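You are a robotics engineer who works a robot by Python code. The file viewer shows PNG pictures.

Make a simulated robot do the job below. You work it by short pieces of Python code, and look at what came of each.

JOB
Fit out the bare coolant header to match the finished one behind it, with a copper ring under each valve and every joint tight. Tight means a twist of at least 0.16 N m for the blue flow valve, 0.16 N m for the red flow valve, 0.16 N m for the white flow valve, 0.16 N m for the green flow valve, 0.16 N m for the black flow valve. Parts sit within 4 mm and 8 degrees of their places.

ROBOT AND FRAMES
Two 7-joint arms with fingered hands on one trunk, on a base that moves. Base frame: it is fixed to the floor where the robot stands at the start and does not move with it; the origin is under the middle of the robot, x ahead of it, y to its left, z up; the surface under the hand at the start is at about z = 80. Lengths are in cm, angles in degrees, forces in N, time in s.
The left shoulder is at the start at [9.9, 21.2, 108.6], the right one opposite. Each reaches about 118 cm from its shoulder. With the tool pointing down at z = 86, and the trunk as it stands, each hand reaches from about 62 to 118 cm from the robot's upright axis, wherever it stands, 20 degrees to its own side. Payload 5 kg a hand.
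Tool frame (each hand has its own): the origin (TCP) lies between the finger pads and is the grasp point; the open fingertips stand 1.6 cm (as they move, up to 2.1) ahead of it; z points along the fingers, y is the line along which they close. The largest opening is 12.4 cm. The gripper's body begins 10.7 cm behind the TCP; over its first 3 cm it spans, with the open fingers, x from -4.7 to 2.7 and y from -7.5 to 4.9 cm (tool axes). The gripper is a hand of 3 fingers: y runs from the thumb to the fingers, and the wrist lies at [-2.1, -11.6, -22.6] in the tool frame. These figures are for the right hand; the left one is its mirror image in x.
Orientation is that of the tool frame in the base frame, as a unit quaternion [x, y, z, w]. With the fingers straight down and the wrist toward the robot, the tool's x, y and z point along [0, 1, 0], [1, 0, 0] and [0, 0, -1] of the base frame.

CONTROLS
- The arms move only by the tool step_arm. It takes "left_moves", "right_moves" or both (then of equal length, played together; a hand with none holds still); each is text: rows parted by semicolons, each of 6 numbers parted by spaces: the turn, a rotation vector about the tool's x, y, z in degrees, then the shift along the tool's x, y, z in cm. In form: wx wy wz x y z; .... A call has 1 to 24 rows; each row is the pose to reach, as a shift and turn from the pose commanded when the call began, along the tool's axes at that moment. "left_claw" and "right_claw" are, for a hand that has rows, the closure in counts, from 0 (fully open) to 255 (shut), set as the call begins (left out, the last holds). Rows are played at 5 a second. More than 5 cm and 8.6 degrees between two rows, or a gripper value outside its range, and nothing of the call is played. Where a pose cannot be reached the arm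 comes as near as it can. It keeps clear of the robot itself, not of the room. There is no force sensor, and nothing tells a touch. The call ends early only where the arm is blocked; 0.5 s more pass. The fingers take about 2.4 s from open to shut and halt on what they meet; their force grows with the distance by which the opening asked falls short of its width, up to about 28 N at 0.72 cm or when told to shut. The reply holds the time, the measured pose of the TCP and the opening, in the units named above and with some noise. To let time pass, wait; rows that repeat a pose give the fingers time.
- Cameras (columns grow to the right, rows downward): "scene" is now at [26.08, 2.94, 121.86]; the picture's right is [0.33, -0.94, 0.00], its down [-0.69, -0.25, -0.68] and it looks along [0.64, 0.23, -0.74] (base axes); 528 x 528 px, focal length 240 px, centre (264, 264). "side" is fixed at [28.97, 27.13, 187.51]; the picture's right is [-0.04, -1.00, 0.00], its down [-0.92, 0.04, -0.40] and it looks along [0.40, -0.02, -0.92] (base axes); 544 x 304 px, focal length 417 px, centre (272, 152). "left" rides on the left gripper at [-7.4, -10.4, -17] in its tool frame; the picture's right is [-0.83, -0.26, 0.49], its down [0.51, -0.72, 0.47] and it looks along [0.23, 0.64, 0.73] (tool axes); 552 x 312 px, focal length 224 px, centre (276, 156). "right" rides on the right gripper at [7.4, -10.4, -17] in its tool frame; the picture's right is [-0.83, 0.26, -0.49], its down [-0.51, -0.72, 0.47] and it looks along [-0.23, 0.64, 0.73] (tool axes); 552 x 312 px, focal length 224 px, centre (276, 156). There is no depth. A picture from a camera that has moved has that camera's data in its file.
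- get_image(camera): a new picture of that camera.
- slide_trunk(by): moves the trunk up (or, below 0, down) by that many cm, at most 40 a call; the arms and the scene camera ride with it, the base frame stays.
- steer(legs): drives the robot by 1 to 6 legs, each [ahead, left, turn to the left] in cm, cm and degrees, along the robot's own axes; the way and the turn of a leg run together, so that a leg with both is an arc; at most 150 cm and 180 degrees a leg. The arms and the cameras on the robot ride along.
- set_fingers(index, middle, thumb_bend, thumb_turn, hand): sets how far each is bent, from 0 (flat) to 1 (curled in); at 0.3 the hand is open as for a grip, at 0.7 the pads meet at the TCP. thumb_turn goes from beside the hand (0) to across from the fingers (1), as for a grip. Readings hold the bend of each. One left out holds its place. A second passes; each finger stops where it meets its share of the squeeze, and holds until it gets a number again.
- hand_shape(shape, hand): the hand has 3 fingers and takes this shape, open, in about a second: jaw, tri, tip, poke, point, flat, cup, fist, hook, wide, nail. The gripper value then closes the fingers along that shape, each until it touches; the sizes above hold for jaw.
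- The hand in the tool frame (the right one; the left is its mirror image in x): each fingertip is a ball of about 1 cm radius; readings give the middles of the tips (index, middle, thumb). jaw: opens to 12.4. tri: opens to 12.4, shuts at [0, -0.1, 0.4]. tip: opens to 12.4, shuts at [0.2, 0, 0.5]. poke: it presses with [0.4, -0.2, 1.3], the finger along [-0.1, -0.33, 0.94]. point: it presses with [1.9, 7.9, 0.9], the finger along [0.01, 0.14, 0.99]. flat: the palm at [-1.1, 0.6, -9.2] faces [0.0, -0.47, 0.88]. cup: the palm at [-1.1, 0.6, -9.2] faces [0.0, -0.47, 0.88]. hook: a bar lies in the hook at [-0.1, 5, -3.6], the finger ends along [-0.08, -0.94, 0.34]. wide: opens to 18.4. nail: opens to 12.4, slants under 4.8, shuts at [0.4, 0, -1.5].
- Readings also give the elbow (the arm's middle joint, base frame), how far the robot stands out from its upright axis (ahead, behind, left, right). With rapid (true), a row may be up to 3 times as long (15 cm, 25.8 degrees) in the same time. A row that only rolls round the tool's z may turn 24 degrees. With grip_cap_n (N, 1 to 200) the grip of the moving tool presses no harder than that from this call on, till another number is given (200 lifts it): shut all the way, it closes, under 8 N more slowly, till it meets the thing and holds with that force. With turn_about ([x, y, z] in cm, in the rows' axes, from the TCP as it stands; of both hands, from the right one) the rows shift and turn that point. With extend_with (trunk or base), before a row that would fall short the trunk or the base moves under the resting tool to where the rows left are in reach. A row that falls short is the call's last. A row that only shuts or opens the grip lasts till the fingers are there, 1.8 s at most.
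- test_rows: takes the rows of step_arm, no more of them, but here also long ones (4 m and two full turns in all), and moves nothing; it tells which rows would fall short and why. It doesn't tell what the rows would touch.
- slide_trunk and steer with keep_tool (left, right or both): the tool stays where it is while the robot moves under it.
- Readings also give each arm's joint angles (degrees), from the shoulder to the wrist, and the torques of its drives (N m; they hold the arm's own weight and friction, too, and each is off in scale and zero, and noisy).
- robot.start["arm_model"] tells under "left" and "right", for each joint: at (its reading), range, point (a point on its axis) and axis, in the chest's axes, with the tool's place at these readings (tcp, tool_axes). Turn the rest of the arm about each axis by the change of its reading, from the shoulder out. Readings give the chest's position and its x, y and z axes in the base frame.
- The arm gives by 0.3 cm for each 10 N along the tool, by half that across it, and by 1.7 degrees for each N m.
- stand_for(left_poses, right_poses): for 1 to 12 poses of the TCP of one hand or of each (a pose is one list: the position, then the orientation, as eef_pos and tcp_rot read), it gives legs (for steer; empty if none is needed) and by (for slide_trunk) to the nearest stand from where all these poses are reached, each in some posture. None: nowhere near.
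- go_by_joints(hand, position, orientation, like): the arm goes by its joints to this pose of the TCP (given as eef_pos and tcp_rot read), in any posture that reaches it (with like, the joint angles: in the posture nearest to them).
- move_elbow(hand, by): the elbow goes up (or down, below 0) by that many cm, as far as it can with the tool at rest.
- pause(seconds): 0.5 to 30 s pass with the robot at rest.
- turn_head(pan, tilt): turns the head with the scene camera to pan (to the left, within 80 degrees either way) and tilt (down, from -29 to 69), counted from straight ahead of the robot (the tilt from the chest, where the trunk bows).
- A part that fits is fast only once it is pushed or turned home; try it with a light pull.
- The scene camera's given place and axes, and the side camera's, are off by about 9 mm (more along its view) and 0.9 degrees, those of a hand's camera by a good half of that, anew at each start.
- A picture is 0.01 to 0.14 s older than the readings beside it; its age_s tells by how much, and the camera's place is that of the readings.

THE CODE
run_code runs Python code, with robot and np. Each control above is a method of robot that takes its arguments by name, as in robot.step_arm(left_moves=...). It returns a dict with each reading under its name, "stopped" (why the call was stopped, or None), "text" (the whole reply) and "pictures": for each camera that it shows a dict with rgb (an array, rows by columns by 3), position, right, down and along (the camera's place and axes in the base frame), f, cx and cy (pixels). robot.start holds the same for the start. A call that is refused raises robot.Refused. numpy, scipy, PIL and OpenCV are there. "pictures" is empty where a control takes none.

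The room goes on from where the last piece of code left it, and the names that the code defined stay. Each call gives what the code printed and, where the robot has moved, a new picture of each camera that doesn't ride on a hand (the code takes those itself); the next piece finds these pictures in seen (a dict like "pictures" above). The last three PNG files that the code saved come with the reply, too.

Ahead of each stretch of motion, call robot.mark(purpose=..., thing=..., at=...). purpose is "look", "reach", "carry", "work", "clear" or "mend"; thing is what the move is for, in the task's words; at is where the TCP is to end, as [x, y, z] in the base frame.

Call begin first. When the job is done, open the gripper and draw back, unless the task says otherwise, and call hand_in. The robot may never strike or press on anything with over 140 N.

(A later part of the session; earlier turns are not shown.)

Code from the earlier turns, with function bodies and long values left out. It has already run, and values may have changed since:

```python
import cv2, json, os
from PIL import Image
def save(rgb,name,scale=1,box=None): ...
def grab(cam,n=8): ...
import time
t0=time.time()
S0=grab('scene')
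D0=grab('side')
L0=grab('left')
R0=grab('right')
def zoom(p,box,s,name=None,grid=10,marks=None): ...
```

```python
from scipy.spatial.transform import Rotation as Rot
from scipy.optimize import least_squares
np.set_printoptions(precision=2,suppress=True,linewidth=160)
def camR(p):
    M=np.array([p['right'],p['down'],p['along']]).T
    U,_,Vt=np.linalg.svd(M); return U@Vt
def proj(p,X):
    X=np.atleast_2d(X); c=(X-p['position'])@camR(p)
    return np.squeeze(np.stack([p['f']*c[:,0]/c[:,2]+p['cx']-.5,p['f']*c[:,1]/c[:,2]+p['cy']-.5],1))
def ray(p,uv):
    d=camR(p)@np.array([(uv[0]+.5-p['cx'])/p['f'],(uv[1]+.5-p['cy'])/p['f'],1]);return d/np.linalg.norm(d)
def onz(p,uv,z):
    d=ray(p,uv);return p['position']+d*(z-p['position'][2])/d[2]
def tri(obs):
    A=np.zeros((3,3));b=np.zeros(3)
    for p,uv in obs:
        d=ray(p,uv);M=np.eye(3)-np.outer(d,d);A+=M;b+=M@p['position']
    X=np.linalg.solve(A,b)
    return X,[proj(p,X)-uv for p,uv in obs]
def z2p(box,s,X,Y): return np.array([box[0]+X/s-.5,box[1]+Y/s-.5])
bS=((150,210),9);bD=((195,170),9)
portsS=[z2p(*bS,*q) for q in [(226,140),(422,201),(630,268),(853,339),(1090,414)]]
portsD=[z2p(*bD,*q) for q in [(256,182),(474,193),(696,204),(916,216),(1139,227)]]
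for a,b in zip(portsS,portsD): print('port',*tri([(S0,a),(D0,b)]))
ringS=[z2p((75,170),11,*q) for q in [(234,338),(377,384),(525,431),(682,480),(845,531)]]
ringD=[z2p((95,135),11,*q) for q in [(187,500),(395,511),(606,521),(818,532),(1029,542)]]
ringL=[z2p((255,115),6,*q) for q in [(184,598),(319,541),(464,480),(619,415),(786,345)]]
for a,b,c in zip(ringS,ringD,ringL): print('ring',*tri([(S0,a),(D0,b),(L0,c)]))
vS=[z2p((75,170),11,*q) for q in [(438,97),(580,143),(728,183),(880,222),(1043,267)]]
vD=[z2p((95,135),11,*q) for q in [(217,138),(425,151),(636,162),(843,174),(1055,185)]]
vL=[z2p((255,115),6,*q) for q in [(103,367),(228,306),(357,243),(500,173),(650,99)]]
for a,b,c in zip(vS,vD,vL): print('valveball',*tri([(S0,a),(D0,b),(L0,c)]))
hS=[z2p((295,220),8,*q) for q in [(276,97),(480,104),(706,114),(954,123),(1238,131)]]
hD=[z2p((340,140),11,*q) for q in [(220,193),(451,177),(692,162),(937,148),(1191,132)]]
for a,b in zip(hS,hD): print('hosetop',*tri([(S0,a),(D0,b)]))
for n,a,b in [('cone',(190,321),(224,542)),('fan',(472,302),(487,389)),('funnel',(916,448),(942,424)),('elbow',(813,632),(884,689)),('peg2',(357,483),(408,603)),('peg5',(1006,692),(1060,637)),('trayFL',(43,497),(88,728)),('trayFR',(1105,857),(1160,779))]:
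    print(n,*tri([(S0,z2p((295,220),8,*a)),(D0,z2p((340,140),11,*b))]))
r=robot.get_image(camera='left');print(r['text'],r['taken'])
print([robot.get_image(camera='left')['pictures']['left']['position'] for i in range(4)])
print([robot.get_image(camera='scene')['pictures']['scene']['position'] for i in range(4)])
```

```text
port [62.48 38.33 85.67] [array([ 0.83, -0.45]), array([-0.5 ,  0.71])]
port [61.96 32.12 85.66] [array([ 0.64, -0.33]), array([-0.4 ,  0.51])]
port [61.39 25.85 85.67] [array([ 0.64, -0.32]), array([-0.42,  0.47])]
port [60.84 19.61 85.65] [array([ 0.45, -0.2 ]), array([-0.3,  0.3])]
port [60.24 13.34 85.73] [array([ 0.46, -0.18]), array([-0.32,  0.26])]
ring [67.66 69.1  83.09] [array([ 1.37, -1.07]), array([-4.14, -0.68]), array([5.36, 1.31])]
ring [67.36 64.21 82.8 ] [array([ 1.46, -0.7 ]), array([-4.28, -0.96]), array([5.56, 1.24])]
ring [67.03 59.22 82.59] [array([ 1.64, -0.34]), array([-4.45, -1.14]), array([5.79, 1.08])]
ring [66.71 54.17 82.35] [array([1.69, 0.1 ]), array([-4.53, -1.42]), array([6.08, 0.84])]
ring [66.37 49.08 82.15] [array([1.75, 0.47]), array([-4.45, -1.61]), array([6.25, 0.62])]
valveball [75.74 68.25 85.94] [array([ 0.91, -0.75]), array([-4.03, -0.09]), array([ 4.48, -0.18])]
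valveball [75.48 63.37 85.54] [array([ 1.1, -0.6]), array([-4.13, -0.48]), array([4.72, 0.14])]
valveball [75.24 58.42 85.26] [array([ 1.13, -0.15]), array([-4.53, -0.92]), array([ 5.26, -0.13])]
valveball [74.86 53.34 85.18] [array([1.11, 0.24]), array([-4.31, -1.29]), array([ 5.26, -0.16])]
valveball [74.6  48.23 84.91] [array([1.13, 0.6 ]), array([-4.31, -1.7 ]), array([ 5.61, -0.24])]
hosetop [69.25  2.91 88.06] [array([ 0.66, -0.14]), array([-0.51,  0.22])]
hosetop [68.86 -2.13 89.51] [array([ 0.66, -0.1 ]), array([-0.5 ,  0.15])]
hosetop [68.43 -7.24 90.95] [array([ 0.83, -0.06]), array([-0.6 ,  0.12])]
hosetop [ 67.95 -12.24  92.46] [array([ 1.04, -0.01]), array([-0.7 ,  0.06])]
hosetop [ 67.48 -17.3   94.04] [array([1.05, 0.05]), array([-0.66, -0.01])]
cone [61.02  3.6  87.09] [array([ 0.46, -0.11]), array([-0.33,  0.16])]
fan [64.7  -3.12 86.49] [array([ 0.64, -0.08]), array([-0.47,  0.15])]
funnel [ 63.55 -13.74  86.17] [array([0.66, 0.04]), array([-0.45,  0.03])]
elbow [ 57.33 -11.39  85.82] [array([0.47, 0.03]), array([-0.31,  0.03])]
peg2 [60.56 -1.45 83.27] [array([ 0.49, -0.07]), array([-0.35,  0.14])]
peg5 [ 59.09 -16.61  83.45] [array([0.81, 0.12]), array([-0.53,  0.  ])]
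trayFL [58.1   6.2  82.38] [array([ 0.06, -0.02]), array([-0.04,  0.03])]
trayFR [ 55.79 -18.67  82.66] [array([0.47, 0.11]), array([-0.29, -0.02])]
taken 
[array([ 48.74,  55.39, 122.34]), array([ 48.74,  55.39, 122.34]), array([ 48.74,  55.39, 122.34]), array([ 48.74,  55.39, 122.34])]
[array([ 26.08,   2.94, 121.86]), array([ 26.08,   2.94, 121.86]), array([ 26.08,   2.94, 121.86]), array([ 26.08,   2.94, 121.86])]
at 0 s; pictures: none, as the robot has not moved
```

```python
AM=robot.start['arm_model']
def rodr(a,t):
    K=np.array([[0,-a[2],a[1]],[a[2],0,-a[0]],[-a[1],a[0],0]]);return np.eye(3)+np.sin(t)*K+(1-np.cos(t))*K@K
ARM={}
for h in ['left','right']:
    m=AM[h];ax=np.array(m['axis'],float);ax/=np.linalg.norm(ax,axis=1)[:,None]
    M=np.array(m['tool_axes']).T;U,_,Vt=np.linalg.svd(M)
    ARM[h]=dict(at=np.array(m['at']),rng=np.array(m['range']),pt=np.array(m['point']),ax=ax,tcp=np.array(m['tcp']),R=U@Vt)
def fk(h,q,jac=False):
    a=ARM[h];R=np.eye(3);t=np.zeros(3);axs=[];pts=[]
    for i in range(7):
        axs.append(R@a['ax'][i]);pts.append(R@a['pt'][i]+t)
        Ri=rodr(a['ax'][i],np.radians(q[i]-a['at'][i]));ti=a['pt'][i]-Ri@a['pt'][i]
        t=R@ti+t;R=R@Ri
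    p=R@a['tcp']+t;Rt=R@a['R']
    if not jac: return p,Rt
    axs=np.array(axs);pts=np.array(pts)
    J=np.vstack([np.cross(axs,p-pts).T,axs.T])
    return p,Rt,J,pts
def chest_of(r):
    M=np.array(r['chest axes']).T;U,_,Vt=np.linalg.svd(M);return np.array(r['chest position']),U@Vt
def ik(h,p,R,q0,ch,it=60,margin=3):
    cp,cR=ch;p=cR.T@(np.array(p)-cp);R=cR.T@R;q=np.array(q0,float);rng=ARM[h]['rng'];W=np.array([1,1,1,30,30,30.])
    lo=rng[:,0]+margin;hi=rng[:,1]-margin;q=np.clip(q,lo,hi)
    for k in range(it):
        pp,RR,J,_=fk(h,q,True)
        e=np.r_[p-pp,Rot.from_matrix(R@RR.T).as_rotvec()]*W
        if np.linalg.norm(e)<0.02: return q,0
        Jw=J*W[:,None];free=np.ones(7,bool)
        for _ in range(3):
            Jf=Jw*free;dq=np.degrees(Jf.T@np.linalg.solve(Jf@Jf.T+4*np.eye(6),e))
            bad=free&(((q<=lo+1e-6)&(dq<0))|((q>=hi-1e-6)&(dq>0)))
            if not bad.any():break
            free&=~bad
        dq*=min(1,15/max(1e-9,np.abs(dq).max()));q=np.clip(q+dq,lo,hi)
    return q,np.linalg.norm(e)
RD=np.array([[0,1,0],[1,0,0],[0,0,-1.]]).T
def Rz(d): return Rot.from_euler('z',d,degrees=True).as_matrix()
def down(yaw): return Rz(yaw)@RD
st=robot.start;ch0=chest_of(st)
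print(ch0[0]+ch0[1]@fk('left',st['left_joint angles'])[0])
def yawrange(h,p,ch):
    q0,e=ik(h,p,down(-20 if h=='left' else 20),st['left_joint angles'] if h=='left' else [42,76,-32.5,106,78,-94,8],ch,200)
    y0=-20 if h=='left' else 20
    if e>0.1: return None
    out=[]
    for s in (-1,1):
        q=q0.copy();y=y0
        while abs(y)<270:
            q2,e=ik(h,p,down(y+s*10),q,ch)
            if e>0.1 or np.abs(q2-q).max()>40:break
            q=q2;y+=s*10
        out.append(y)
    return out
for dx in [0,-10,-20]:
  for dy in [0,13,26]:
    ch=(ch0[0]+[dx,dy,0],ch0[1])
    print(dx,dy,[yawrange('left',[61,y,88],ch) for y in (38,26,13)])
```

```text
[ 59.26  62.68 105.37]
0 0 [[-210, 110], [-230, 100], [-240, 80]]
0 13 [[-230, 100], [-240, 80], [-250, 80]]
0 26 [[-240, 90], [-250, 80], None]
-10 0 [[-200, 130], [-210, 120], [-230, 110]]
-10 13 [[-220, 120], [-230, 110], [-100, -10]]
-10 26 [[-230, 110], [-100, -10], None]
-20 0 [[-180, 140], [-140, 90], [-110, 40]]
-20 13 [[-140, 90], [-110, 40], None]
-20 26 [[-110, 30], None, None]
at 0 s; pictures: none, as the robot has not moved
```

```python
cur={'left':(np.array(st['left_eef_pos']),Rot.from_quat(st['left_tcp_rot']).as_matrix()),'right':(np.array(st['right_eef_pos']),Rot.from_quat(st['right_tcp_rot']).as_matrix())}
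def rows_from(pose0,poses):
    p0,R0=pose0;out=[]
    for p,R in poses:
        w=Rot.from_matrix(R0.T@R).as_rotvec(degrees=True);s=R0.T@(np.array(p)-p0)
        out.append(' '.join('%.3f'%v for v in np.r_[w,s]))
    return '; '.join(out)
def test(h,poses):
    try:
        r=robot.test_rows(**{h+'_moves':rows_from(cur[h],poses)});return r['text']
    except robot.Refused as e: return 'REF '+str(e)
for y in (38,26,13):
    for s in (1,-1):
        poses=[([61,y,95],down(0))]+[([61,y,88],down(s*a)) for a in range(0,180,15)]
        print(y,s,test('left',poses))
```

```text
38 1 left hand would fall short: row 12, 13 (row 12: joint 2, 7 at its end (1 is at the shoulder); short by 0.2 cm and 16.0 degrees; another posture of the arm reaches the last pose; with extend_with the robot looks for a place from which the rows are in reach)
left fingertips at the last pose, as now bent (base frame): [[54.3, 40.7, 87.6], [53.6, 38.3, 87.5], [67.8, 36.1, 87.7]]
38 -1 every row is in reach
left fingertips at the last pose, as now bent (base frame): [[53.8, 37.0, 87.6], [54.4, 34.6, 87.5], [67.8, 39.8, 87.7]]
26 1 left hand would fall short: row 10, 11, 12, 13 (row 10: joint 2, 7 at its end (1 is at the shoulder); short by 0.2 cm and 9.0 degrees; another posture of the arm reaches the last pose; with extend_with the robot looks for a place from which the rows are in reach)
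left fingertips at the last pose, as now bent (base frame): [[54.2, 28.7, 87.6], [53.6, 26.3, 87.5], [67.8, 24.1, 87.8]]
26 -1 every row is in reach
left fingertips at the last pose, as now bent (base frame): [[53.8, 25.0, 87.6], [54.4, 22.6, 87.5], [67.8, 27.8, 87.8]]
13 1 left hand would fall short: row 10, 11, 12, 13 (row 10: joint 1, 7 at its end (1 is at the shoulder); short by 0.2 cm and 17.0 degrees; the last pose is in reach with the trunk moved by 5.0 cm; with extend_with the robot looks for a place from which the rows are in reach)
left fingertips at the last pose, as now bent (base frame): [[54.2, 15.7, 87.6], [53.5, 13.3, 87.5], [67.8, 11.1, 87.8]]
13 -1 every row is in reach
left fingertips at the last pose, as now bent (base frame): [[53.7, 12.0, 87.6], [54.4, 9.6, 87.5], [67.8, 14.8, 87.8]]
at 0 s; pictures: scene, side
```

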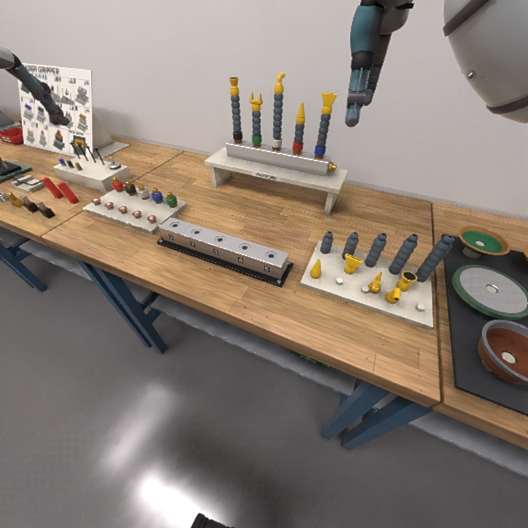

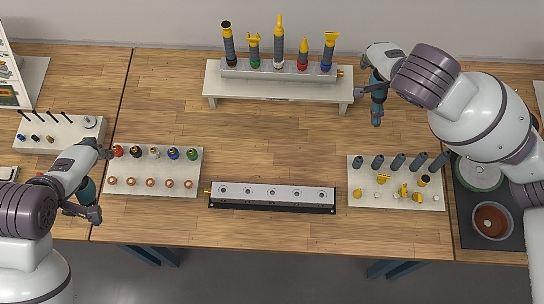

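```python
for yaw in (0,30,60):
    poses=[([69,3,100],down(0)),([69,3,87],down(0)),([67,-17,100],down(0)),([67,-17,92],down(0)),([59,-11,95],down(0)),([59,-11,84],down(0)),([61,3,84],down(0)),([61,3,110],down(yaw)),([61,13,110],down(yaw)),([61,13,95],down(yaw)),([61,26,105],down(yaw)),([62,38,105],down(yaw)),([62,38,93],down(yaw))]
    print(yaw,test('right',poses))
for yaw in (0,-30):
    poses=[([67,69,92],down(yaw)),([67,69,82],down(yaw)),([75,68,83],down(yaw)),([66,49,82],down(yaw)),([62,38,86],down(yaw)),([60,13,86],down(yaw))]
    print(yaw,test('left',poses))
```

```text
0 every row is in reach
right fingertips at the last pose, as now bent (base frame): [[69.1, 39.0, 92.6], [69.2, 36.5, 92.5], [54.8, 38.1, 92.8]]
30 every row is in reach
right fingertips at the last pose, as now bent (base frame): [[67.7, 42.4, 92.6], [69.0, 40.3, 92.5], [55.8, 34.5, 92.8]]
60 every row is in reach
right fingertips at the last pose, as now bent (base frame): [[64.8, 44.7, 92.6], [67.0, 43.5, 92.5], [58.4, 31.8, 92.8]]
0 every row is in reach
left fingertips at the last pose, as now bent (base frame): [[66.9, 12.1, 85.6], [66.9, 14.6, 85.5], [52.6, 13.0, 85.8]]
-30 every row is in reach
left fingertips at the last pose, as now bent (base frame): [[65.5, 8.7, 85.6], [66.8, 10.8, 85.5], [53.6, 16.6, 85.8]]
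at 0 s; pictures: scene, side
```

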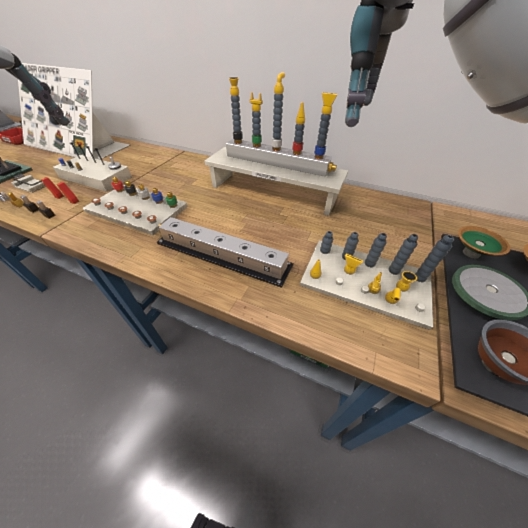

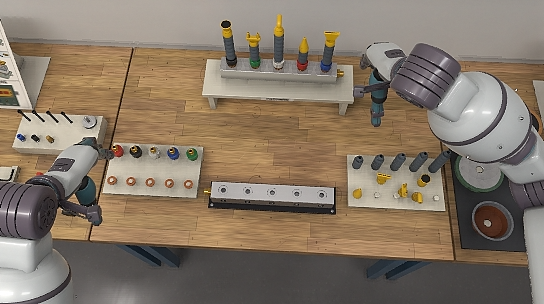

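```python
def tipsW(r,h):
    p=np.array(r[h+'_eef_pos']);R=Rot.from_quat(r[h+'_tcp_rot']).as_matrix();return p+np.array(r[h+'_fingertips'])@R.T
def zoomc(p,c,half,s,circles=(),pts=(),grid=5):
    H,W=p['rgb'].shape[:2]
    x0=int(np.clip(round(c[0])-half,0,W-2*half));y0=int(np.clip(round(c[1])-half,0,H-2*half));box=(x0,y0,x0+2*half,y0+2*half)
    im=zoom(p,box,s,grid=grid)
    for (u,v,r) in circles:
        cv2.circle(im,(int(((u-x0+.5)*s-.5)*16),int(((v-y0+.5)*s-.5)*16)),int(r*s*16),(255,0,255),1,cv2.LINE_AA,4)
    for (u,v) in pts:
        cv2.circle(im,(int(((u-x0+.5)*s-.5)*16),int(((v-y0+.5)*s-.5)*16)),12,(0,255,0),-1,cv2.LINE_AA,4)
    return im
def tipcirc(p,T,rad=1.0):
    out=[]
    for X in T:
        u=proj(p,X);d=(X-p['position'])@camR(p)[:,2];out.append((u[0],u[1],p['f']*rad/d))
    return out
def mosaic(ims,n,name):
    while len(ims)%n: ims=ims+[np.zeros_like(ims[0])]
    Image.fromarray(np.vstack([np.hstack(ims[i:i+n]) for i in range(0,len(ims),n)])).save(name)
TL=tipsW(st,'left');TR=tipsW(st,'right')
ims=[]
for p,T,k in [(L0,TL,0),(L0,TL,2),(R0,TR,0),(R0,TR,2)]:
    cs=tipcirc(p,T);ims.append(zoomc(p,cs[k],30,9,cs,grid=10))
mosaic(ims,2,'a.png')
ims=[]
for p,T,k in [(S0,TL,0),(S0,TR,2),(D0,TL,0),(D0,TL,2),(D0,TR,0),(D0,TR,2)]:
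    cs=tipcirc(p,T);ims.append(zoomc(p,cs[k],20,11,cs,grid=10))
mosaic(ims,3,'b.png')
```

```text
at 0 s; pictures: a.png, b.png
```

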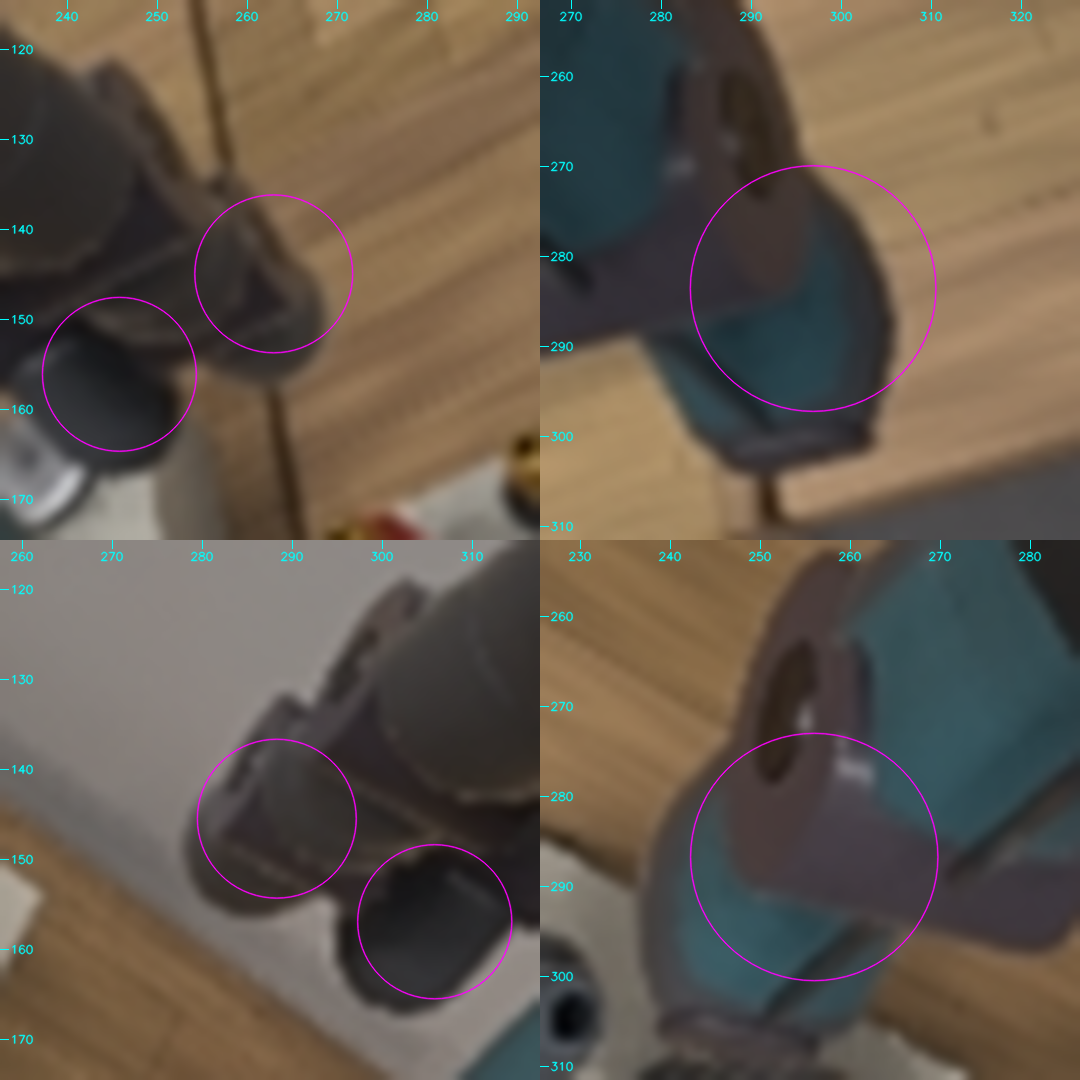

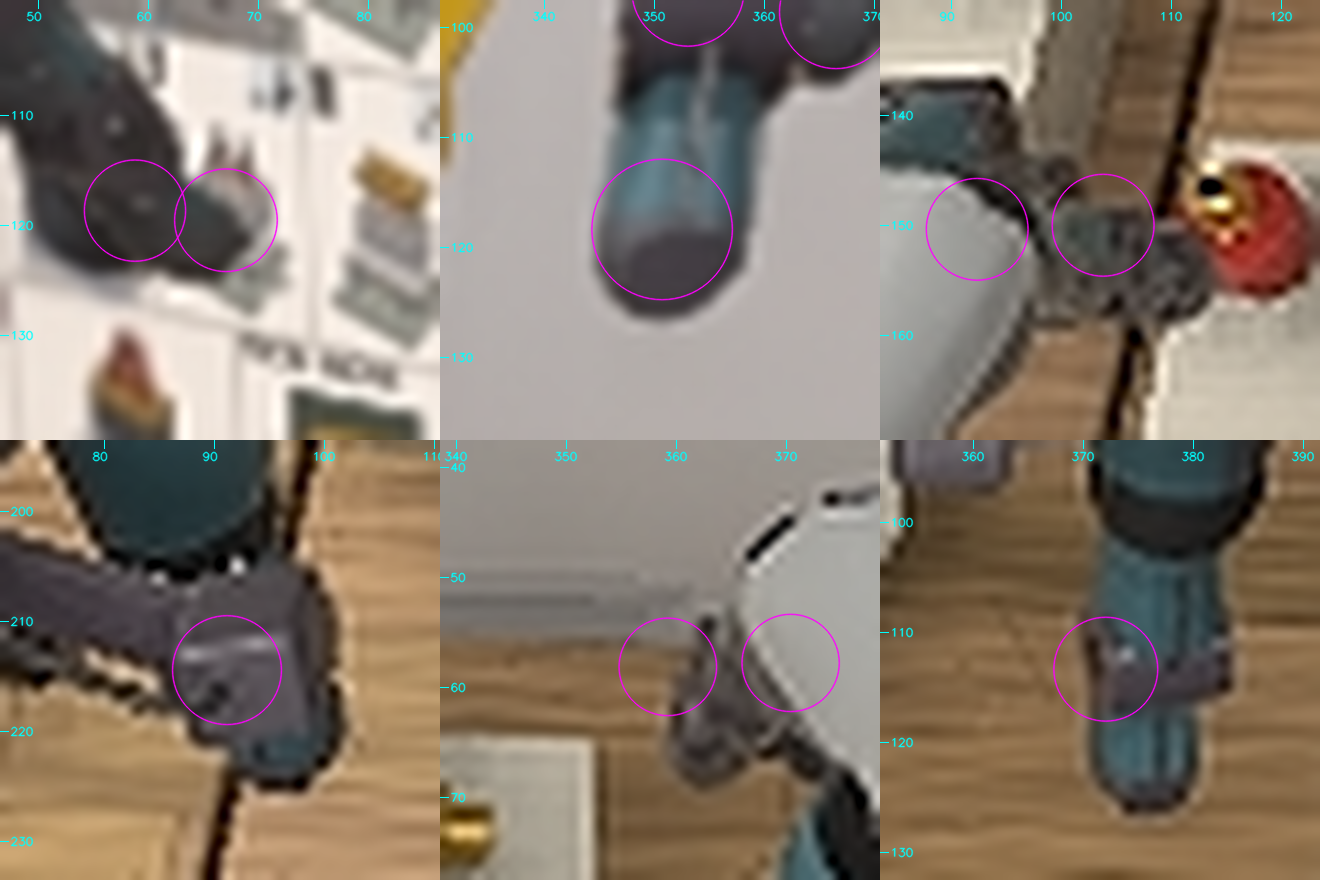

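```python
import pickle
cmd={'left':(np.array([59.27,62.70,105.35]),down(0)),'right':(np.array([77.6,4.18,109.8]),down(0))}
last=st; LOG=[]; V={}
def meas(r,h): return np.array(r[h+'_eef_pos']),Rot.from_quat(r[h+'_tcp_rot']).as_matrix()
def addview(name,p,cam):
    p=dict(p);p['cam']=cam;p['r']={k:v for k,v in last.items() if k not in('pictures','arm_model','text')};p['cmd']={h:(cmd[h][0].copy(),cmd[h][1].copy()) for h in cmd};p.pop('f32',None);V[name]=p;return p
for n,p,c in [('S0',S0,'scene'),('D0',D0,'side'),('L0',L0,'left'),('R0',R0,'right')]: addview(n,p,c)
def snap(name,cam,n=6): return addview(name,grab(cam,n),cam)
def yawof(R): return np.degrees(np.arctan2(R[1,1],R[0,1]))
def interp(p0,R0,wps,vmax=4.0,wmax=7.5,ease=True,n=None):
    # polyline through the waypoints, sampled with a smooth speed profile
    P=[np.array(p0,float)]+[np.array(w[0],float) for w in wps];Rs=[R0]+[w[1] for w in wps]
    c=[max(np.linalg.norm(P[i+1]-P[i])/vmax,np.degrees(Rot.from_matrix(Rs[i].T@Rs[i+1]).magnitude())/wmax,1e-6) for i in range(len(wps))]
    cum=np.r_[0,np.cumsum(c)];T=cum[-1]
    if n is None: n=max(1,int(np.ceil(T+(1.2 if ease and T>1.5 else 0)-1e-6)))
    w=np.ones(n)
    if ease and n>=3: w[0]=0.5;w[-1]=0.35
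    if ease and n>=6: w[-2]=0.8
    s=np.cumsum(w)/w.sum()*T;out=[]
    for x in s:
        i=min(np.searchsorted(cum,x-1e-9)-1,len(wps)-1);i=max(i,0);f=(x-cum[i])/c[i]
        out.append((P[i]+(P[i+1]-P[i])*f,Rs[i]@Rot.from_rotvec(Rot.from_matrix(Rs[i].T@Rs[i+1]).as_rotvec()*f).as_matrix()))
    return out
def report(r,h):
    p,R=meas(r,h);dp=p-cmd[h][0];dw=Rot.from_matrix(R@cmd[h][1].T).as_rotvec(degrees=True)
    print('t %.1f %s pos'%(r['t'],h),p,'yaw %.1f'%yawof(R),'err',dp,dw,'w',r[h+'_grip_width'],'bend',r[h+'_bend'],'stop',r['stopped'])
    print('    tips',r[h+'_fingertips'],'q',r[h+'_joint angles'],'tau',r[h+'_joint torques'])
def play(quiet=False,**kw):
    global last
    args={};hs=[h for h in('left','right') if kw.get(h)]
    for h in hs: args[h+'_moves']=rows_from(cmd[h],kw[h])
    for k in kw:
        if k not in('left','right') and kw[k] is not None: args[k]=kw[k]
    r=robot.step_arm(**args)
    for h in hs: cmd[h]=(np.array(kw[h][-1][0],float),kw[h][-1][1])
    last=r;LOG.append(({k:v for k,v in r.items() if k!='pictures'},{h:cmd[h] for h in cmd},args))
    if r['stopped'] or 'short' in r['text']: print('!!!',r['text'][:900])
    if not quiet:
        for h in hs: report(r,h)
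    return r
def move(h,wps,claw=None,cap=None,vmax=4.0,wmax=7.5,ease=True,n=None,quiet=False):
    return play(quiet=quiet,**{h:interp(*cmd[h],wps,vmax,wmax,ease,n),h+'_claw':claw,'grip_cap_n':cap})
def cl(w): return int(round(255*(1-w/12.4)))
robot.mark(purpose='reach',thing='copper ring',at=[66.4,48.8,83.0])
r=move('left',[([64,52,95],down(-10))],claw=cl(4.6),vmax=3)
print(r['text']);print(r['pictures'].keys())
snap('L1','left');snap('S1','scene');snap('D1','side')
zoom(V['L1'],(0,0,552,312),2.5,'a.png',grid=20);
```

```text
t 1.9 left pos [63.89 52.06 94.94] yaw -9.6 err [-0.11  0.06 -0.06] [-0.07  0.09  0.43] w 4.35 bend [0.58, 0.56, 0.56, 1.0] stop None
    tips [[-0.76, 2.87, 0.47], [1.62, 3.02, 0.43], [0.01, -3.06, 0.25]] q [43.9, 76.1, 14.5, 114.0, 78.2, -79.7, 11.5] tau [28.18, 28.31, 10.45, 0.75, 0.08, 1.95, 0.08]
t: 1.9
left_eef_pos: [63.89, 52.06, 94.94]
left_tcp_rot: [0.764, 0.646, -0.001, 0.0]
left_grip_width: 4.35
left_shape: jaw
left_bend: [0.58, 0.56, 0.56, 1.0]
left_fingertips: [[-0.76, 2.87, 0.47], [1.62, 3.02, 0.43], [0.01, -3.06, 0.25]]
left_joint angles: [43.9, 76.1, 14.5, 114.0, 78.2, -79.7, 11.5]
left_joint torques: [28.18, 28.31, 10.45, 0.75, 0.08, 1.95, 0.08]
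left_elbow: [14.68, 67.88, 98.66]
right_eef_pos: [77.57, 4.17, 109.81]
right_tcp_rot: [0.707, 0.707, 0.0, 0.0]
right_grip_width: 12.35
right_shape: jaw
right_bend: [0.3, 0.3, 0.3, 0.97]
right_fingertips: [[0.91, 7.12, 0.39], [-1.67, 7.23, 0.55], [-0.01, -7.15, 0.2]]
right_joint angles: [118.4, 15.3, -49.4, 99.1, 46.7, -115.2, 57.6]
right_joint torques: [40.15, 1.35, 14.69, 3.95, -0.66, 0.66, 0.15]
right_elbow: [56.92, -31.28, 104.79]
left joints allow a turn about the tool's z of: [180.0, -70.0]
trunk travel left (down, up): [-27.5, 28.8]
robot x, y, heading: [-0.11, 0.18, 0.0]
stands out: [87.1, 29.7, 76.3, 39.7]
chest position: [8.27, -0.06, 109.9]
chest axes: [[0.8074, 0.0, -0.59], [0.0, 1.0, 0.0], [0.59, 0.0, 0.8074]]
head pan, tilt: [19.5, 47.3]
dict_keys([])
at 2 s; pictures: scene, side, a.png
```

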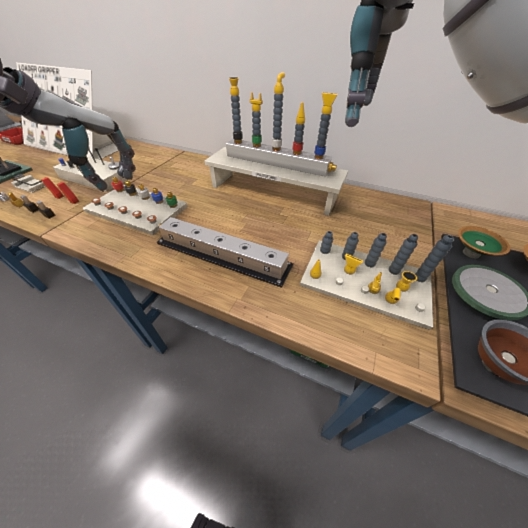

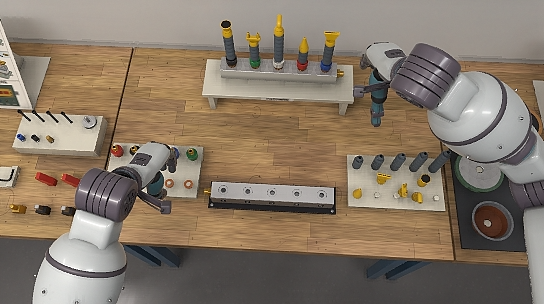

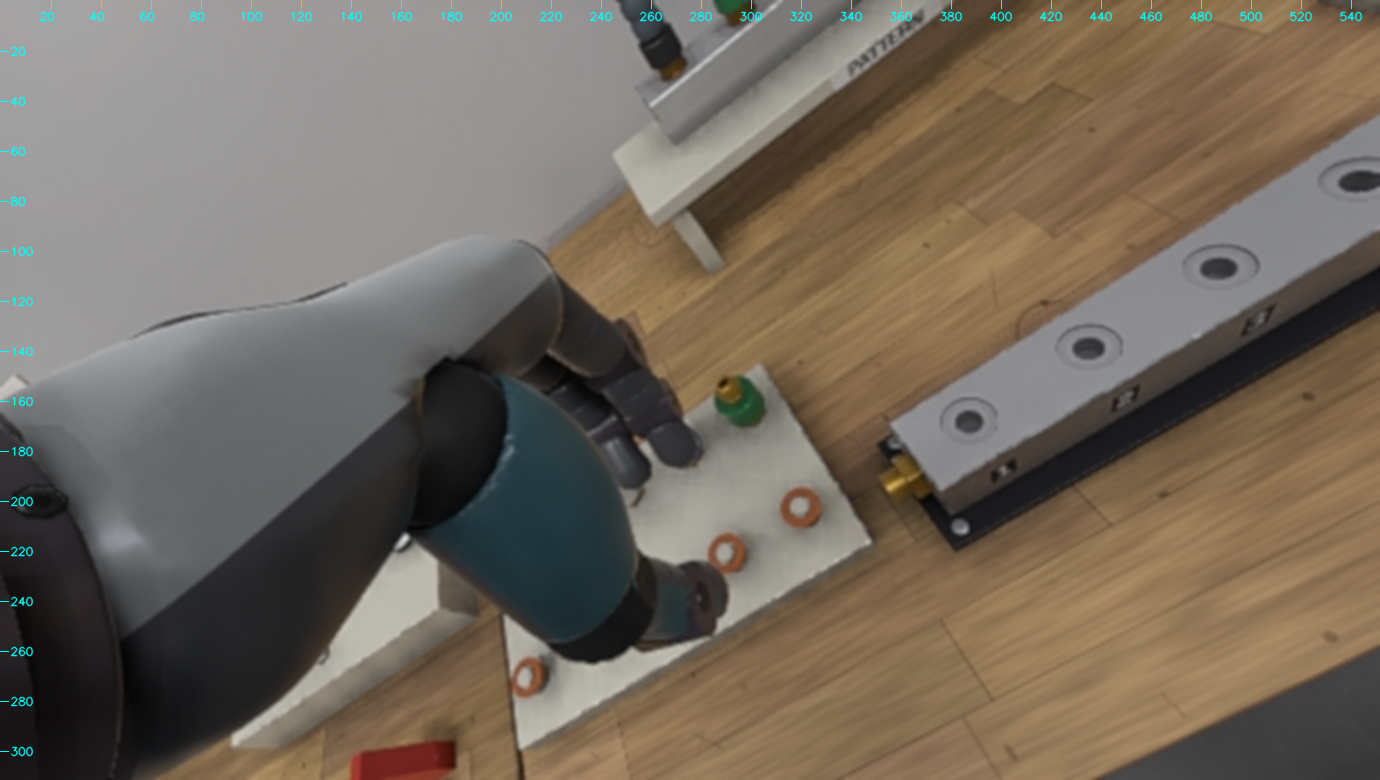

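```python
from scipy.ndimage import map_coordinates, gaussian_filter1d
CAL={c:np.zeros(6) for c in('scene','side','left','right')}   # shift (cm, camera axes), rotvec (deg)
DV={}
def corr(p,c=None,dv=None):
    c=CAL[p['cam']] if c is None else c
    R=camR(p);q=dict(p);pos=p['position']+R@c[:3];R2=R@Rot.from_rotvec(c[3:],degrees=True).as_matrix()
    if dv is not None:
        piv=np.array(p['r'][p['cam']+'_eef_pos']) if p['cam'] in('left','right') else pos
        Rd=Rot.from_rotvec(dv[3:],degrees=True).as_matrix();pos=piv+Rd@(pos-piv)+dv[:3];R2=Rd@R2
    q['position']=pos;q['right'],q['down'],q['along']=R2.T;return q
def C(name): return corr(V[name],dv=DV.get(name))
def chan(p,kind):
    im=p['rgb'].astype(np.float32);R,G,B=im[...,0],im[...,1],im[...,2]
    if kind=='gray': return im.mean(2)
    if kind=='blue': return B
    if kind=='copper': return R-0.5*(G+B)
    if kind=='yellow': return 0.5*(R+G)-B
    return kind(R,G,B)
def edges(p,c,r,kind,sign,span=0.35,angs=None,line=False):
    I=chan(p,kind);angs=np.arange(0,360,7.5) if angs is None else np.array(angs);rr=np.arange(r-span,r+span+1e-6,0.01);out=[];stg=[]
    for a in np.radians(angs):
        X=c+np.outer(rr,[np.cos(a),np.sin(a),0]);u=proj(p,X)
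        if u.min()<1 or u[:,0].max()>I.shape[1]-2 or u[:,1].max()>I.shape[0]-2: continue
        v=map_coordinates(I,[u[:,1],u[:,0]],order=3,prefilter=False);pxs=np.linalg.norm(u[-1]-u[0])/len(rr)
        g=gaussian_filter1d(v,0.4/pxs,order=2 if line else 1,mode='nearest')*sign/pxs;k=np.argmax(g)
        if 1<k<len(rr)-2: out.append(X[k]);stg.append(g[k])
    return np.array(out),np.array(stg)
def fitc(p,c,r,kind,sign,span=0.35,angs=None,fixr=False,line=False,it=3):
    c=np.array(c,float)
    for k in range(it):
        X,s=edges(p,c,r,kind,sign,span,angs,line)
        if len(X)<8: return None
        ok=s>0.3*np.median(s);X=X[ok]
        f=lambda x:np.linalg.norm(X[:,:2]-x[:2],axis=1)-(r if fixr else x[2])
        so=least_squares(f,[c[0],c[1],r],loss='cauchy',f_scale=0.03);c[:2]=so.x[:2]
        if not fixr:r=so.x[2]
    return dict(c=c,r=r,uv=proj(p,c),X=X,res=np.median(np.abs(so.fun)),n=len(X))
OBS={}
def obs_circle(vn,ln,uv,z,r,kind,sign,**k):
    p=C(vn);f=fitc(p,onz(p,uv,z),r,kind,sign,**k)
    if f is None: print(vn,ln,'none');return
    OBS[(vn,ln)]=f['uv'];print(vn,ln,f['uv'],f['c'],'r %.3f res %.3f n %d'%(f['r'],f['res'],f['n']));return f
for i in range(5):
    obs_circle('S0','p%d'%(i+1),portsS[i],85,0.6,'gray',1,span=0.5);obs_circle('D0','p%d'%(i+1),portsD[i],85,0.6,'gray',1,span=0.5)
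    obs_circle('S0','r%d'%(i+1),ringS[i],82.5,1.2,'copper',-1,span=0.6);obs_circle('D0','r%d'%(i+1),ringD[i],82.5,1.2,'copper',-1,span=0.5);obs_circle('L0','r%d'%(i+1),ringL[i],82.5,1.2,'copper',-1)
for n,uv in [('p1',(452,149)),('p2',(499,129.5))]: obs_circle('L0',n,uv,85,0.6,'gray',1)
for n,uv in [('p1',(387,168)),('p2',(435,139)),('p3',(487,107))]: obs_circle('L1',n,uv,85,0.6,'gray',1)
for n,uv in [('r5',(320,202.5)),('r4',(290.5,220.5)),('r1',(211,270.5))]: obs_circle('L1',n,uv,82.5,1.2,'copper',-1)
zoom(V['L1'],(270,130,420,230),9,'a.png',marks=[v for k,v in OBS.items() if k[0]=='L1']);
zoom(V['L1'],(220,140,320,270),8,'b.png');
```

```text
S0 p1 [174.59 225.18] [62.89 39.05 85.  ] r 0.535 res 0.010 n 48
D0 p1 [222.95 189.7 ] [62.89 38.27 85.  ] r 0.636 res 0.010 n 48
S0 r1 [ 96.03 201.06] [67.39 69.64 82.5 ] r 1.060 res 0.041 n 37
D0 r1 [111.25 179.73] [67.71 68.29 82.5 ] r 1.249 res 0.027 n 48
L0 r1 [284.78 214.1 ] [68.79 70.38 82.5 ] r 1.224 res 0.037 n 48
S0 p2 [196.39 231.96] [62.41 32.71 85.  ] r 0.537 res 0.011 n 48
D0 p2 [247.27 190.99] [62.29 32.02 85.  ] r 0.630 res 0.020 n 48
S0 r2 [108.88 205.2 ] [66.95 64.5  82.5 ] r 1.083 res 0.056 n 47
D0 r2 [130.24 180.71] [67.23 63.21 82.5 ] r 1.254 res 0.020 n 48
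L0 r2 [307.38 204.59] [68.31 65.26 82.5 ] r 1.228 res 0.023 n 48
S0 p3 [219.59 239.36] [61.88 26.33 85.  ] r 0.544 res 0.010 n 48
D0 p3 [271.88 192.21] [61.71 25.71 85.  ] r 0.645 res 0.013 n 48
S0 r3 [122.36 209.19] [66.65 59.46 82.5 ] r 1.124 res 0.075 n 48
D0 r3 [149.46 181.67] [66.75 58.08 82.5 ] r 1.251 res 0.019 n 48
L0 r3 [331.59 194.34] [67.85 60.12 82.5 ] r 1.209 res 0.010 n 48
S0 p4 [244.24 247.24] [61.34 19.97 85.  ] r 0.555 res 0.010 n 48
D0 p4 [296.32 193.46] [61.12 19.46 85.  ] r 0.620 res 0.021 n 48
S0 r4 [136.59 213.87] [66.16 54.19 82.5 ] r 1.126 res 0.068 n 44
D0 r4 [168.72 182.69] [66.25 52.95 82.5 ] r 1.253 res 0.020 n 48
L0 r4 [357.61 183.4 ] [67.37 54.99 82.5 ] r 1.200 res 0.012 n 48
S0 p5 [270.76 255.52] [60.85 13.6  85.  ] r 0.553 res 0.010 n 48
D0 p5 [321.12 194.7 ] [60.54 13.14 85.  ] r 0.631 res 0.010 n 48
S0 r5 [151.1  217.73] [66.03 49.32 82.5 ] r 1.230 res 0.111 n 45
D0 r5 [187.96 183.64] [65.78 47.83 82.5 ] r 1.251 res 0.019 n 48
L0 r5 [385.42 171.59] [66.92 49.87 82.5 ] r 1.190 res 0.022 n 48
L0 p1 [452.26 149.4 ] [64.   40.64 85.  ] r 0.591 res 0.001 n 48
L0 p2 [499.19 129.98] [63.43 34.47 85.  ] r 0.598 res 0.010 n 48
L1 p1 [387.13 168.26] [64.21 40.34 85.  ] r 0.601 res 0.000 n 48
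L1 p2 [434.95 138.93] [63.65 34.21 85.  ] r 0.599 res 0.001 n 48
L1 p3 [486.9  106.97] [63.1 28.1 85. ] r 0.600 res 0.002 n 48
L1 r5 [319.62 202.4 ] [67.13 49.68 82.5 ] r 1.184 res 0.011 n 48
L1 r4 [289.92 220.8 ] [67.61 54.82 82.5 ] r 1.194 res 0.025 n 48
L1 r1 [210.03 270.46] [69.02 70.28 82.5 ] r 1.254 res 0.074 n 48
at 2 s; pictures: a.png, b.png
```

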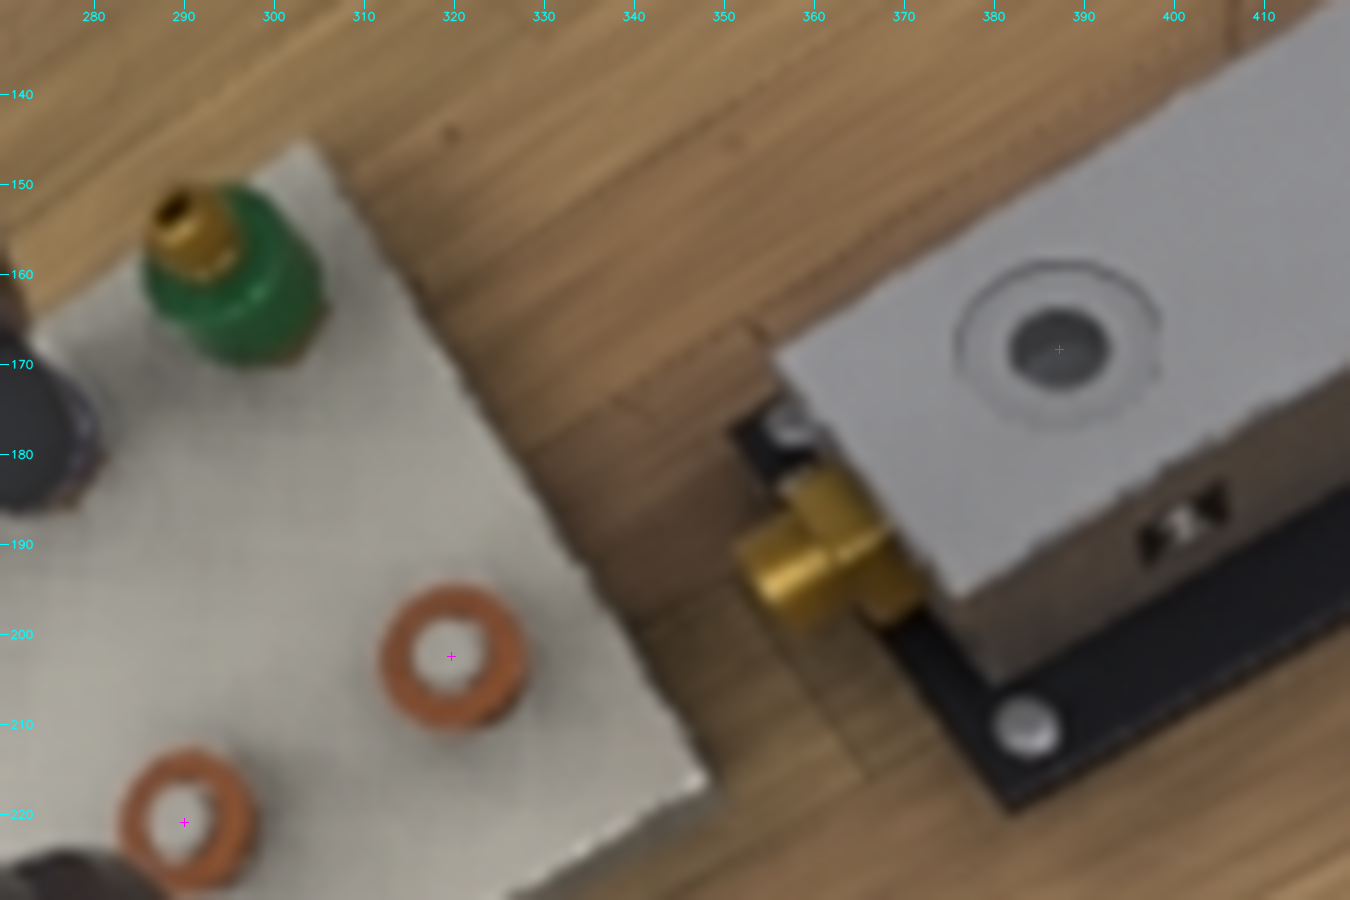

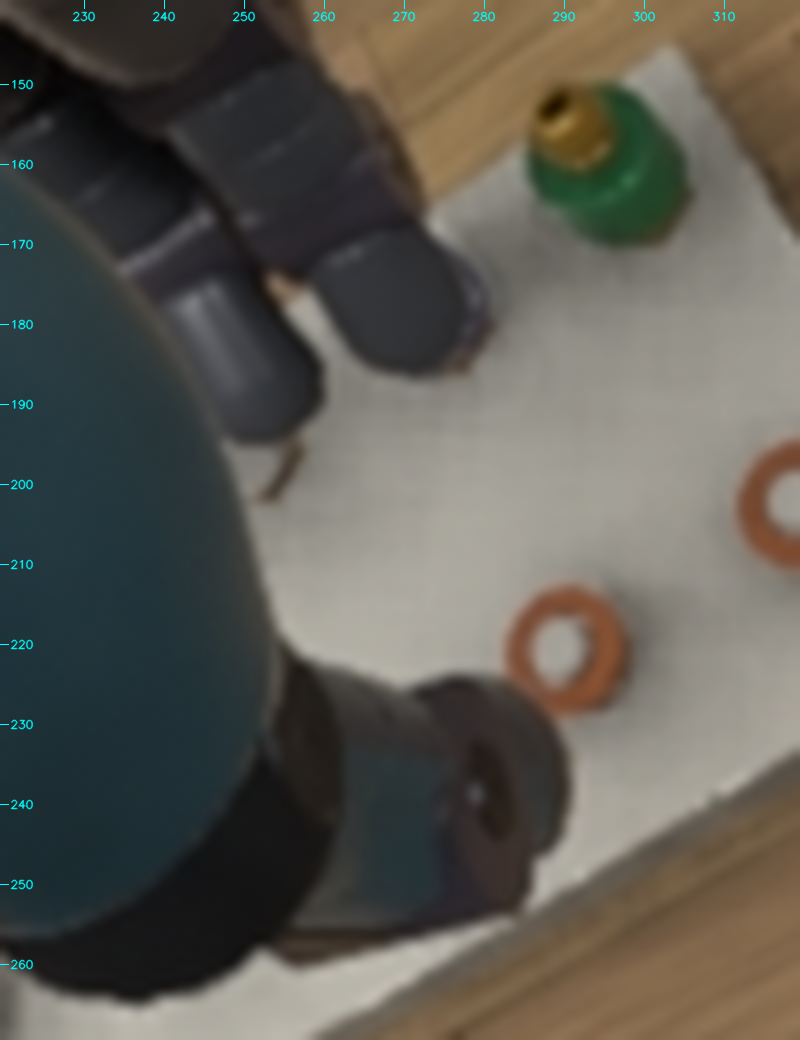

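```python
LM={};SIG={};TIPOBS=[];EXTRA=[]
def ba(verbose=True,flat=(('p1','p2','p3','p4','p5'),('r1','r2','r3','r4','r5')),sp=0.06,sr=0.12):
    keys=list(OBS);lms=sorted({k[1] for k in keys});vs=sorted({k[0] for k in keys});cams=list(CAL)
    lms=[l for l in lms if sum(k[1]==l for k in keys)>=2];keys=[k for k in keys if k[1] in lms]
    mv=[v for v in vs if V[v]['cam'] in('left','right') or (V[v]['cam']=='scene' and v!='S0')]
    for l in lms:
        if l not in LM: LM[l]=tri([(C(k[0]),OBS[k]) for k in keys if k[1]==l])[0]
    x0=np.r_[np.concatenate([CAL[c] for c in cams]),np.concatenate([DV.get(v,np.zeros(6)) for v in mv]),np.concatenate([LM[l] for l in lms])]
    nc=6*len(cams);nv=6*len(mv)
    byv={v:[k for k in keys if k[0]==v] for v in vs}
    def unpack(x): return {c:x[6*i:6*i+6] for i,c in enumerate(cams)},{v:x[nc+6*i:nc+6*i+6] for i,v in enumerate(mv)},{l:x[nc+nv+3*i:nc+nv+3*i+3] for i,l in enumerate(lms)}
    def f(x,det=False):
        cal,dv,lm=unpack(x);res=[];d={}
        cs={v:corr(V[v],cal[V[v]['cam']],dv.get(v)) for v in set(vs)|{t[0] for t in TIPOBS}}
        for v in vs:
            if not byv[v]:continue
            e=np.atleast_2d(proj(cs[v],np.array([lm[k[1]] for k in byv[v]])))-np.array([OBS[k] for k in byv[v]])
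            for k,ee in zip(byv[v],e):
                d[k]=ee;z=ee/SIG.get(k,0.15 if k[1][0]=='p' else 0.3);res.append(z/np.sqrt(np.sqrt(1+(z@z)/6)))
        for (v,X,uv,s) in TIPOBS:
            c=corr(V[v],cal[V[v]['cam']]);e=proj(c,X)-uv;res.append(e/s);d[(v,'tip',tuple(np.round(uv)))]=e
        for c in cams:
            k=1 if c in('scene','side') else 0.55
            res.append(cal[c]/np.array([0.6*k,0.6*k,0.9*k,0.6*k,0.6*k,0.6*k]))
        for v in mv: res.append(dv[v]/np.array([sp]*3+[sr]*3))
        for g in flat:
            z=np.array([lm[l][2] for l in g if l in lm])
            if len(z)>1: res.append((z-z.mean())/0.015)
        for e in EXTRA: res.append(np.atleast_1d(e(cal,dv,lm)))
        return d if det else np.concatenate(res)
    so=least_squares(f,x0,method='lm' ,max_nfev=20*len(x0));cal,dv,lm=unpack(so.x);CAL.update(cal);DV.update(dv);LM.update(lm)
    sd=np.sqrt(np.diag(np.linalg.inv(so.jac.T@so.jac)));sc,_,sl=unpack(sd)
    if verbose:
        print('cost',round(2*so.cost,1),'dof',len(so.fun)-len(x0))
        for c in cams: print(c,CAL[c],'+-',sc[c])
        for l in lms: print(l,LM[l],'+-',sl[l])
        print('big:',{k:np.round(e,2).tolist() for k,e in f(so.x,True).items() if np.abs(e).max()>0.5})
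    return so
for k in OBS:
    if k[0]=='S0' and k[1][0]=='r': SIG[k]=0.6
SIG[('L1','r1')]=0.6
ba();
```

```text
cost 15.0 dof 46
scene [-0.15 -0.13  1.47  0.34  0.1   0.31] +- [0.4  0.44 0.46 0.44 0.33 0.27]
side [-0.36 -0.31 -0.27  0.44 -0.44 -0.27] +- [0.49 0.53 0.57 0.31 0.29 0.26]
left [ 0.27 -0.1  -0.41  0.16  0.25 -0.29] +- [0.28 0.28 0.42 0.28 0.23 0.22]
right [0. 0. 0. 0. 0. 0.] +- [0.33 0.33 0.5  0.33 0.33 0.33]
p1 [64.29 39.57 84.26] +- [0.41 0.3  0.49]
p2 [63.73 33.2  84.26] +- [0.41 0.3  0.49]
p3 [63.17 26.81 84.26] +- [0.41 0.31 0.49]
p4 [62.59 20.46 84.26] +- [0.42 0.33 0.49]
p5 [62.04 14.06 84.26] +- [0.42 0.35 0.49]
r1 [68.82 69.91 82.23] +- [0.47 0.39 0.51]
r2 [68.36 64.74 82.23] +- [0.46 0.37 0.51]
r3 [67.91 59.55 82.23] +- [0.45 0.35 0.51]
r4 [67.46 54.36 82.23] +- [0.44 0.33 0.51]
r5 [67.01 49.17 82.23] +- [0.44 0.32 0.51]
big: {('S0', 'r2'): [-0.04, -0.51]}
at 2 s; pictures: none, as the robot has not moved
```

```python
def tcp_for(X,yaw,off): 
    R=down(yaw);return (np.array(X)-R@np.array(off),R)
YL=-45
g=tcp_for(LM['r5'],YL,[0.3,-0.1,0.6])
r=move('left',[(g[0]+[0,0,4.0],g[1])],vmax=2.5,wmax=7)
snap('L2','left');snap('S2','scene');snap('D2','side')
p=C('L2');T=tipsW(last,'left')
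zoom(V['L2'],(0,0,552,312),2.5,'a.png',grid=20,marks=[proj(p,LM[l]) for l in LM]);
im1=zoomc(p,proj(p,cmd['left'][0]+[0,0,-2]),50,8,tipcirc(p,T),[proj(p,LM[l]) for l in LM],grid=10)
p=C('S2');im2=zoomc(p,proj(p,cmd['left'][0]),40,10,tipcirc(p,T),[proj(p,LM[l]) for l in LM],grid=10)
mosaic([im1,im2],2,'b.png')
```

```text
t 3.7 left pos [66.75 49.   86.6 ] yaw -45.2 err [-0.12  0.11 -0.23] [ 0.15 -0.06 -0.23] w 4.67 bend [0.55, 0.55, 0.55, 1.0] stop None
    tips [[-0.71, 3.28, 0.46], [1.53, 3.36, 0.56], [0.04, -3.38, 0.35]] q [56.4, 69.1, -2.7, 103.6, 92.1, -79.5, -28.6] tau [34.95, 27.19, 10.97, 3.26, 1.07, 1.68, 0.13]
at 4 s; pictures: scene, side, a.png, b.png
```

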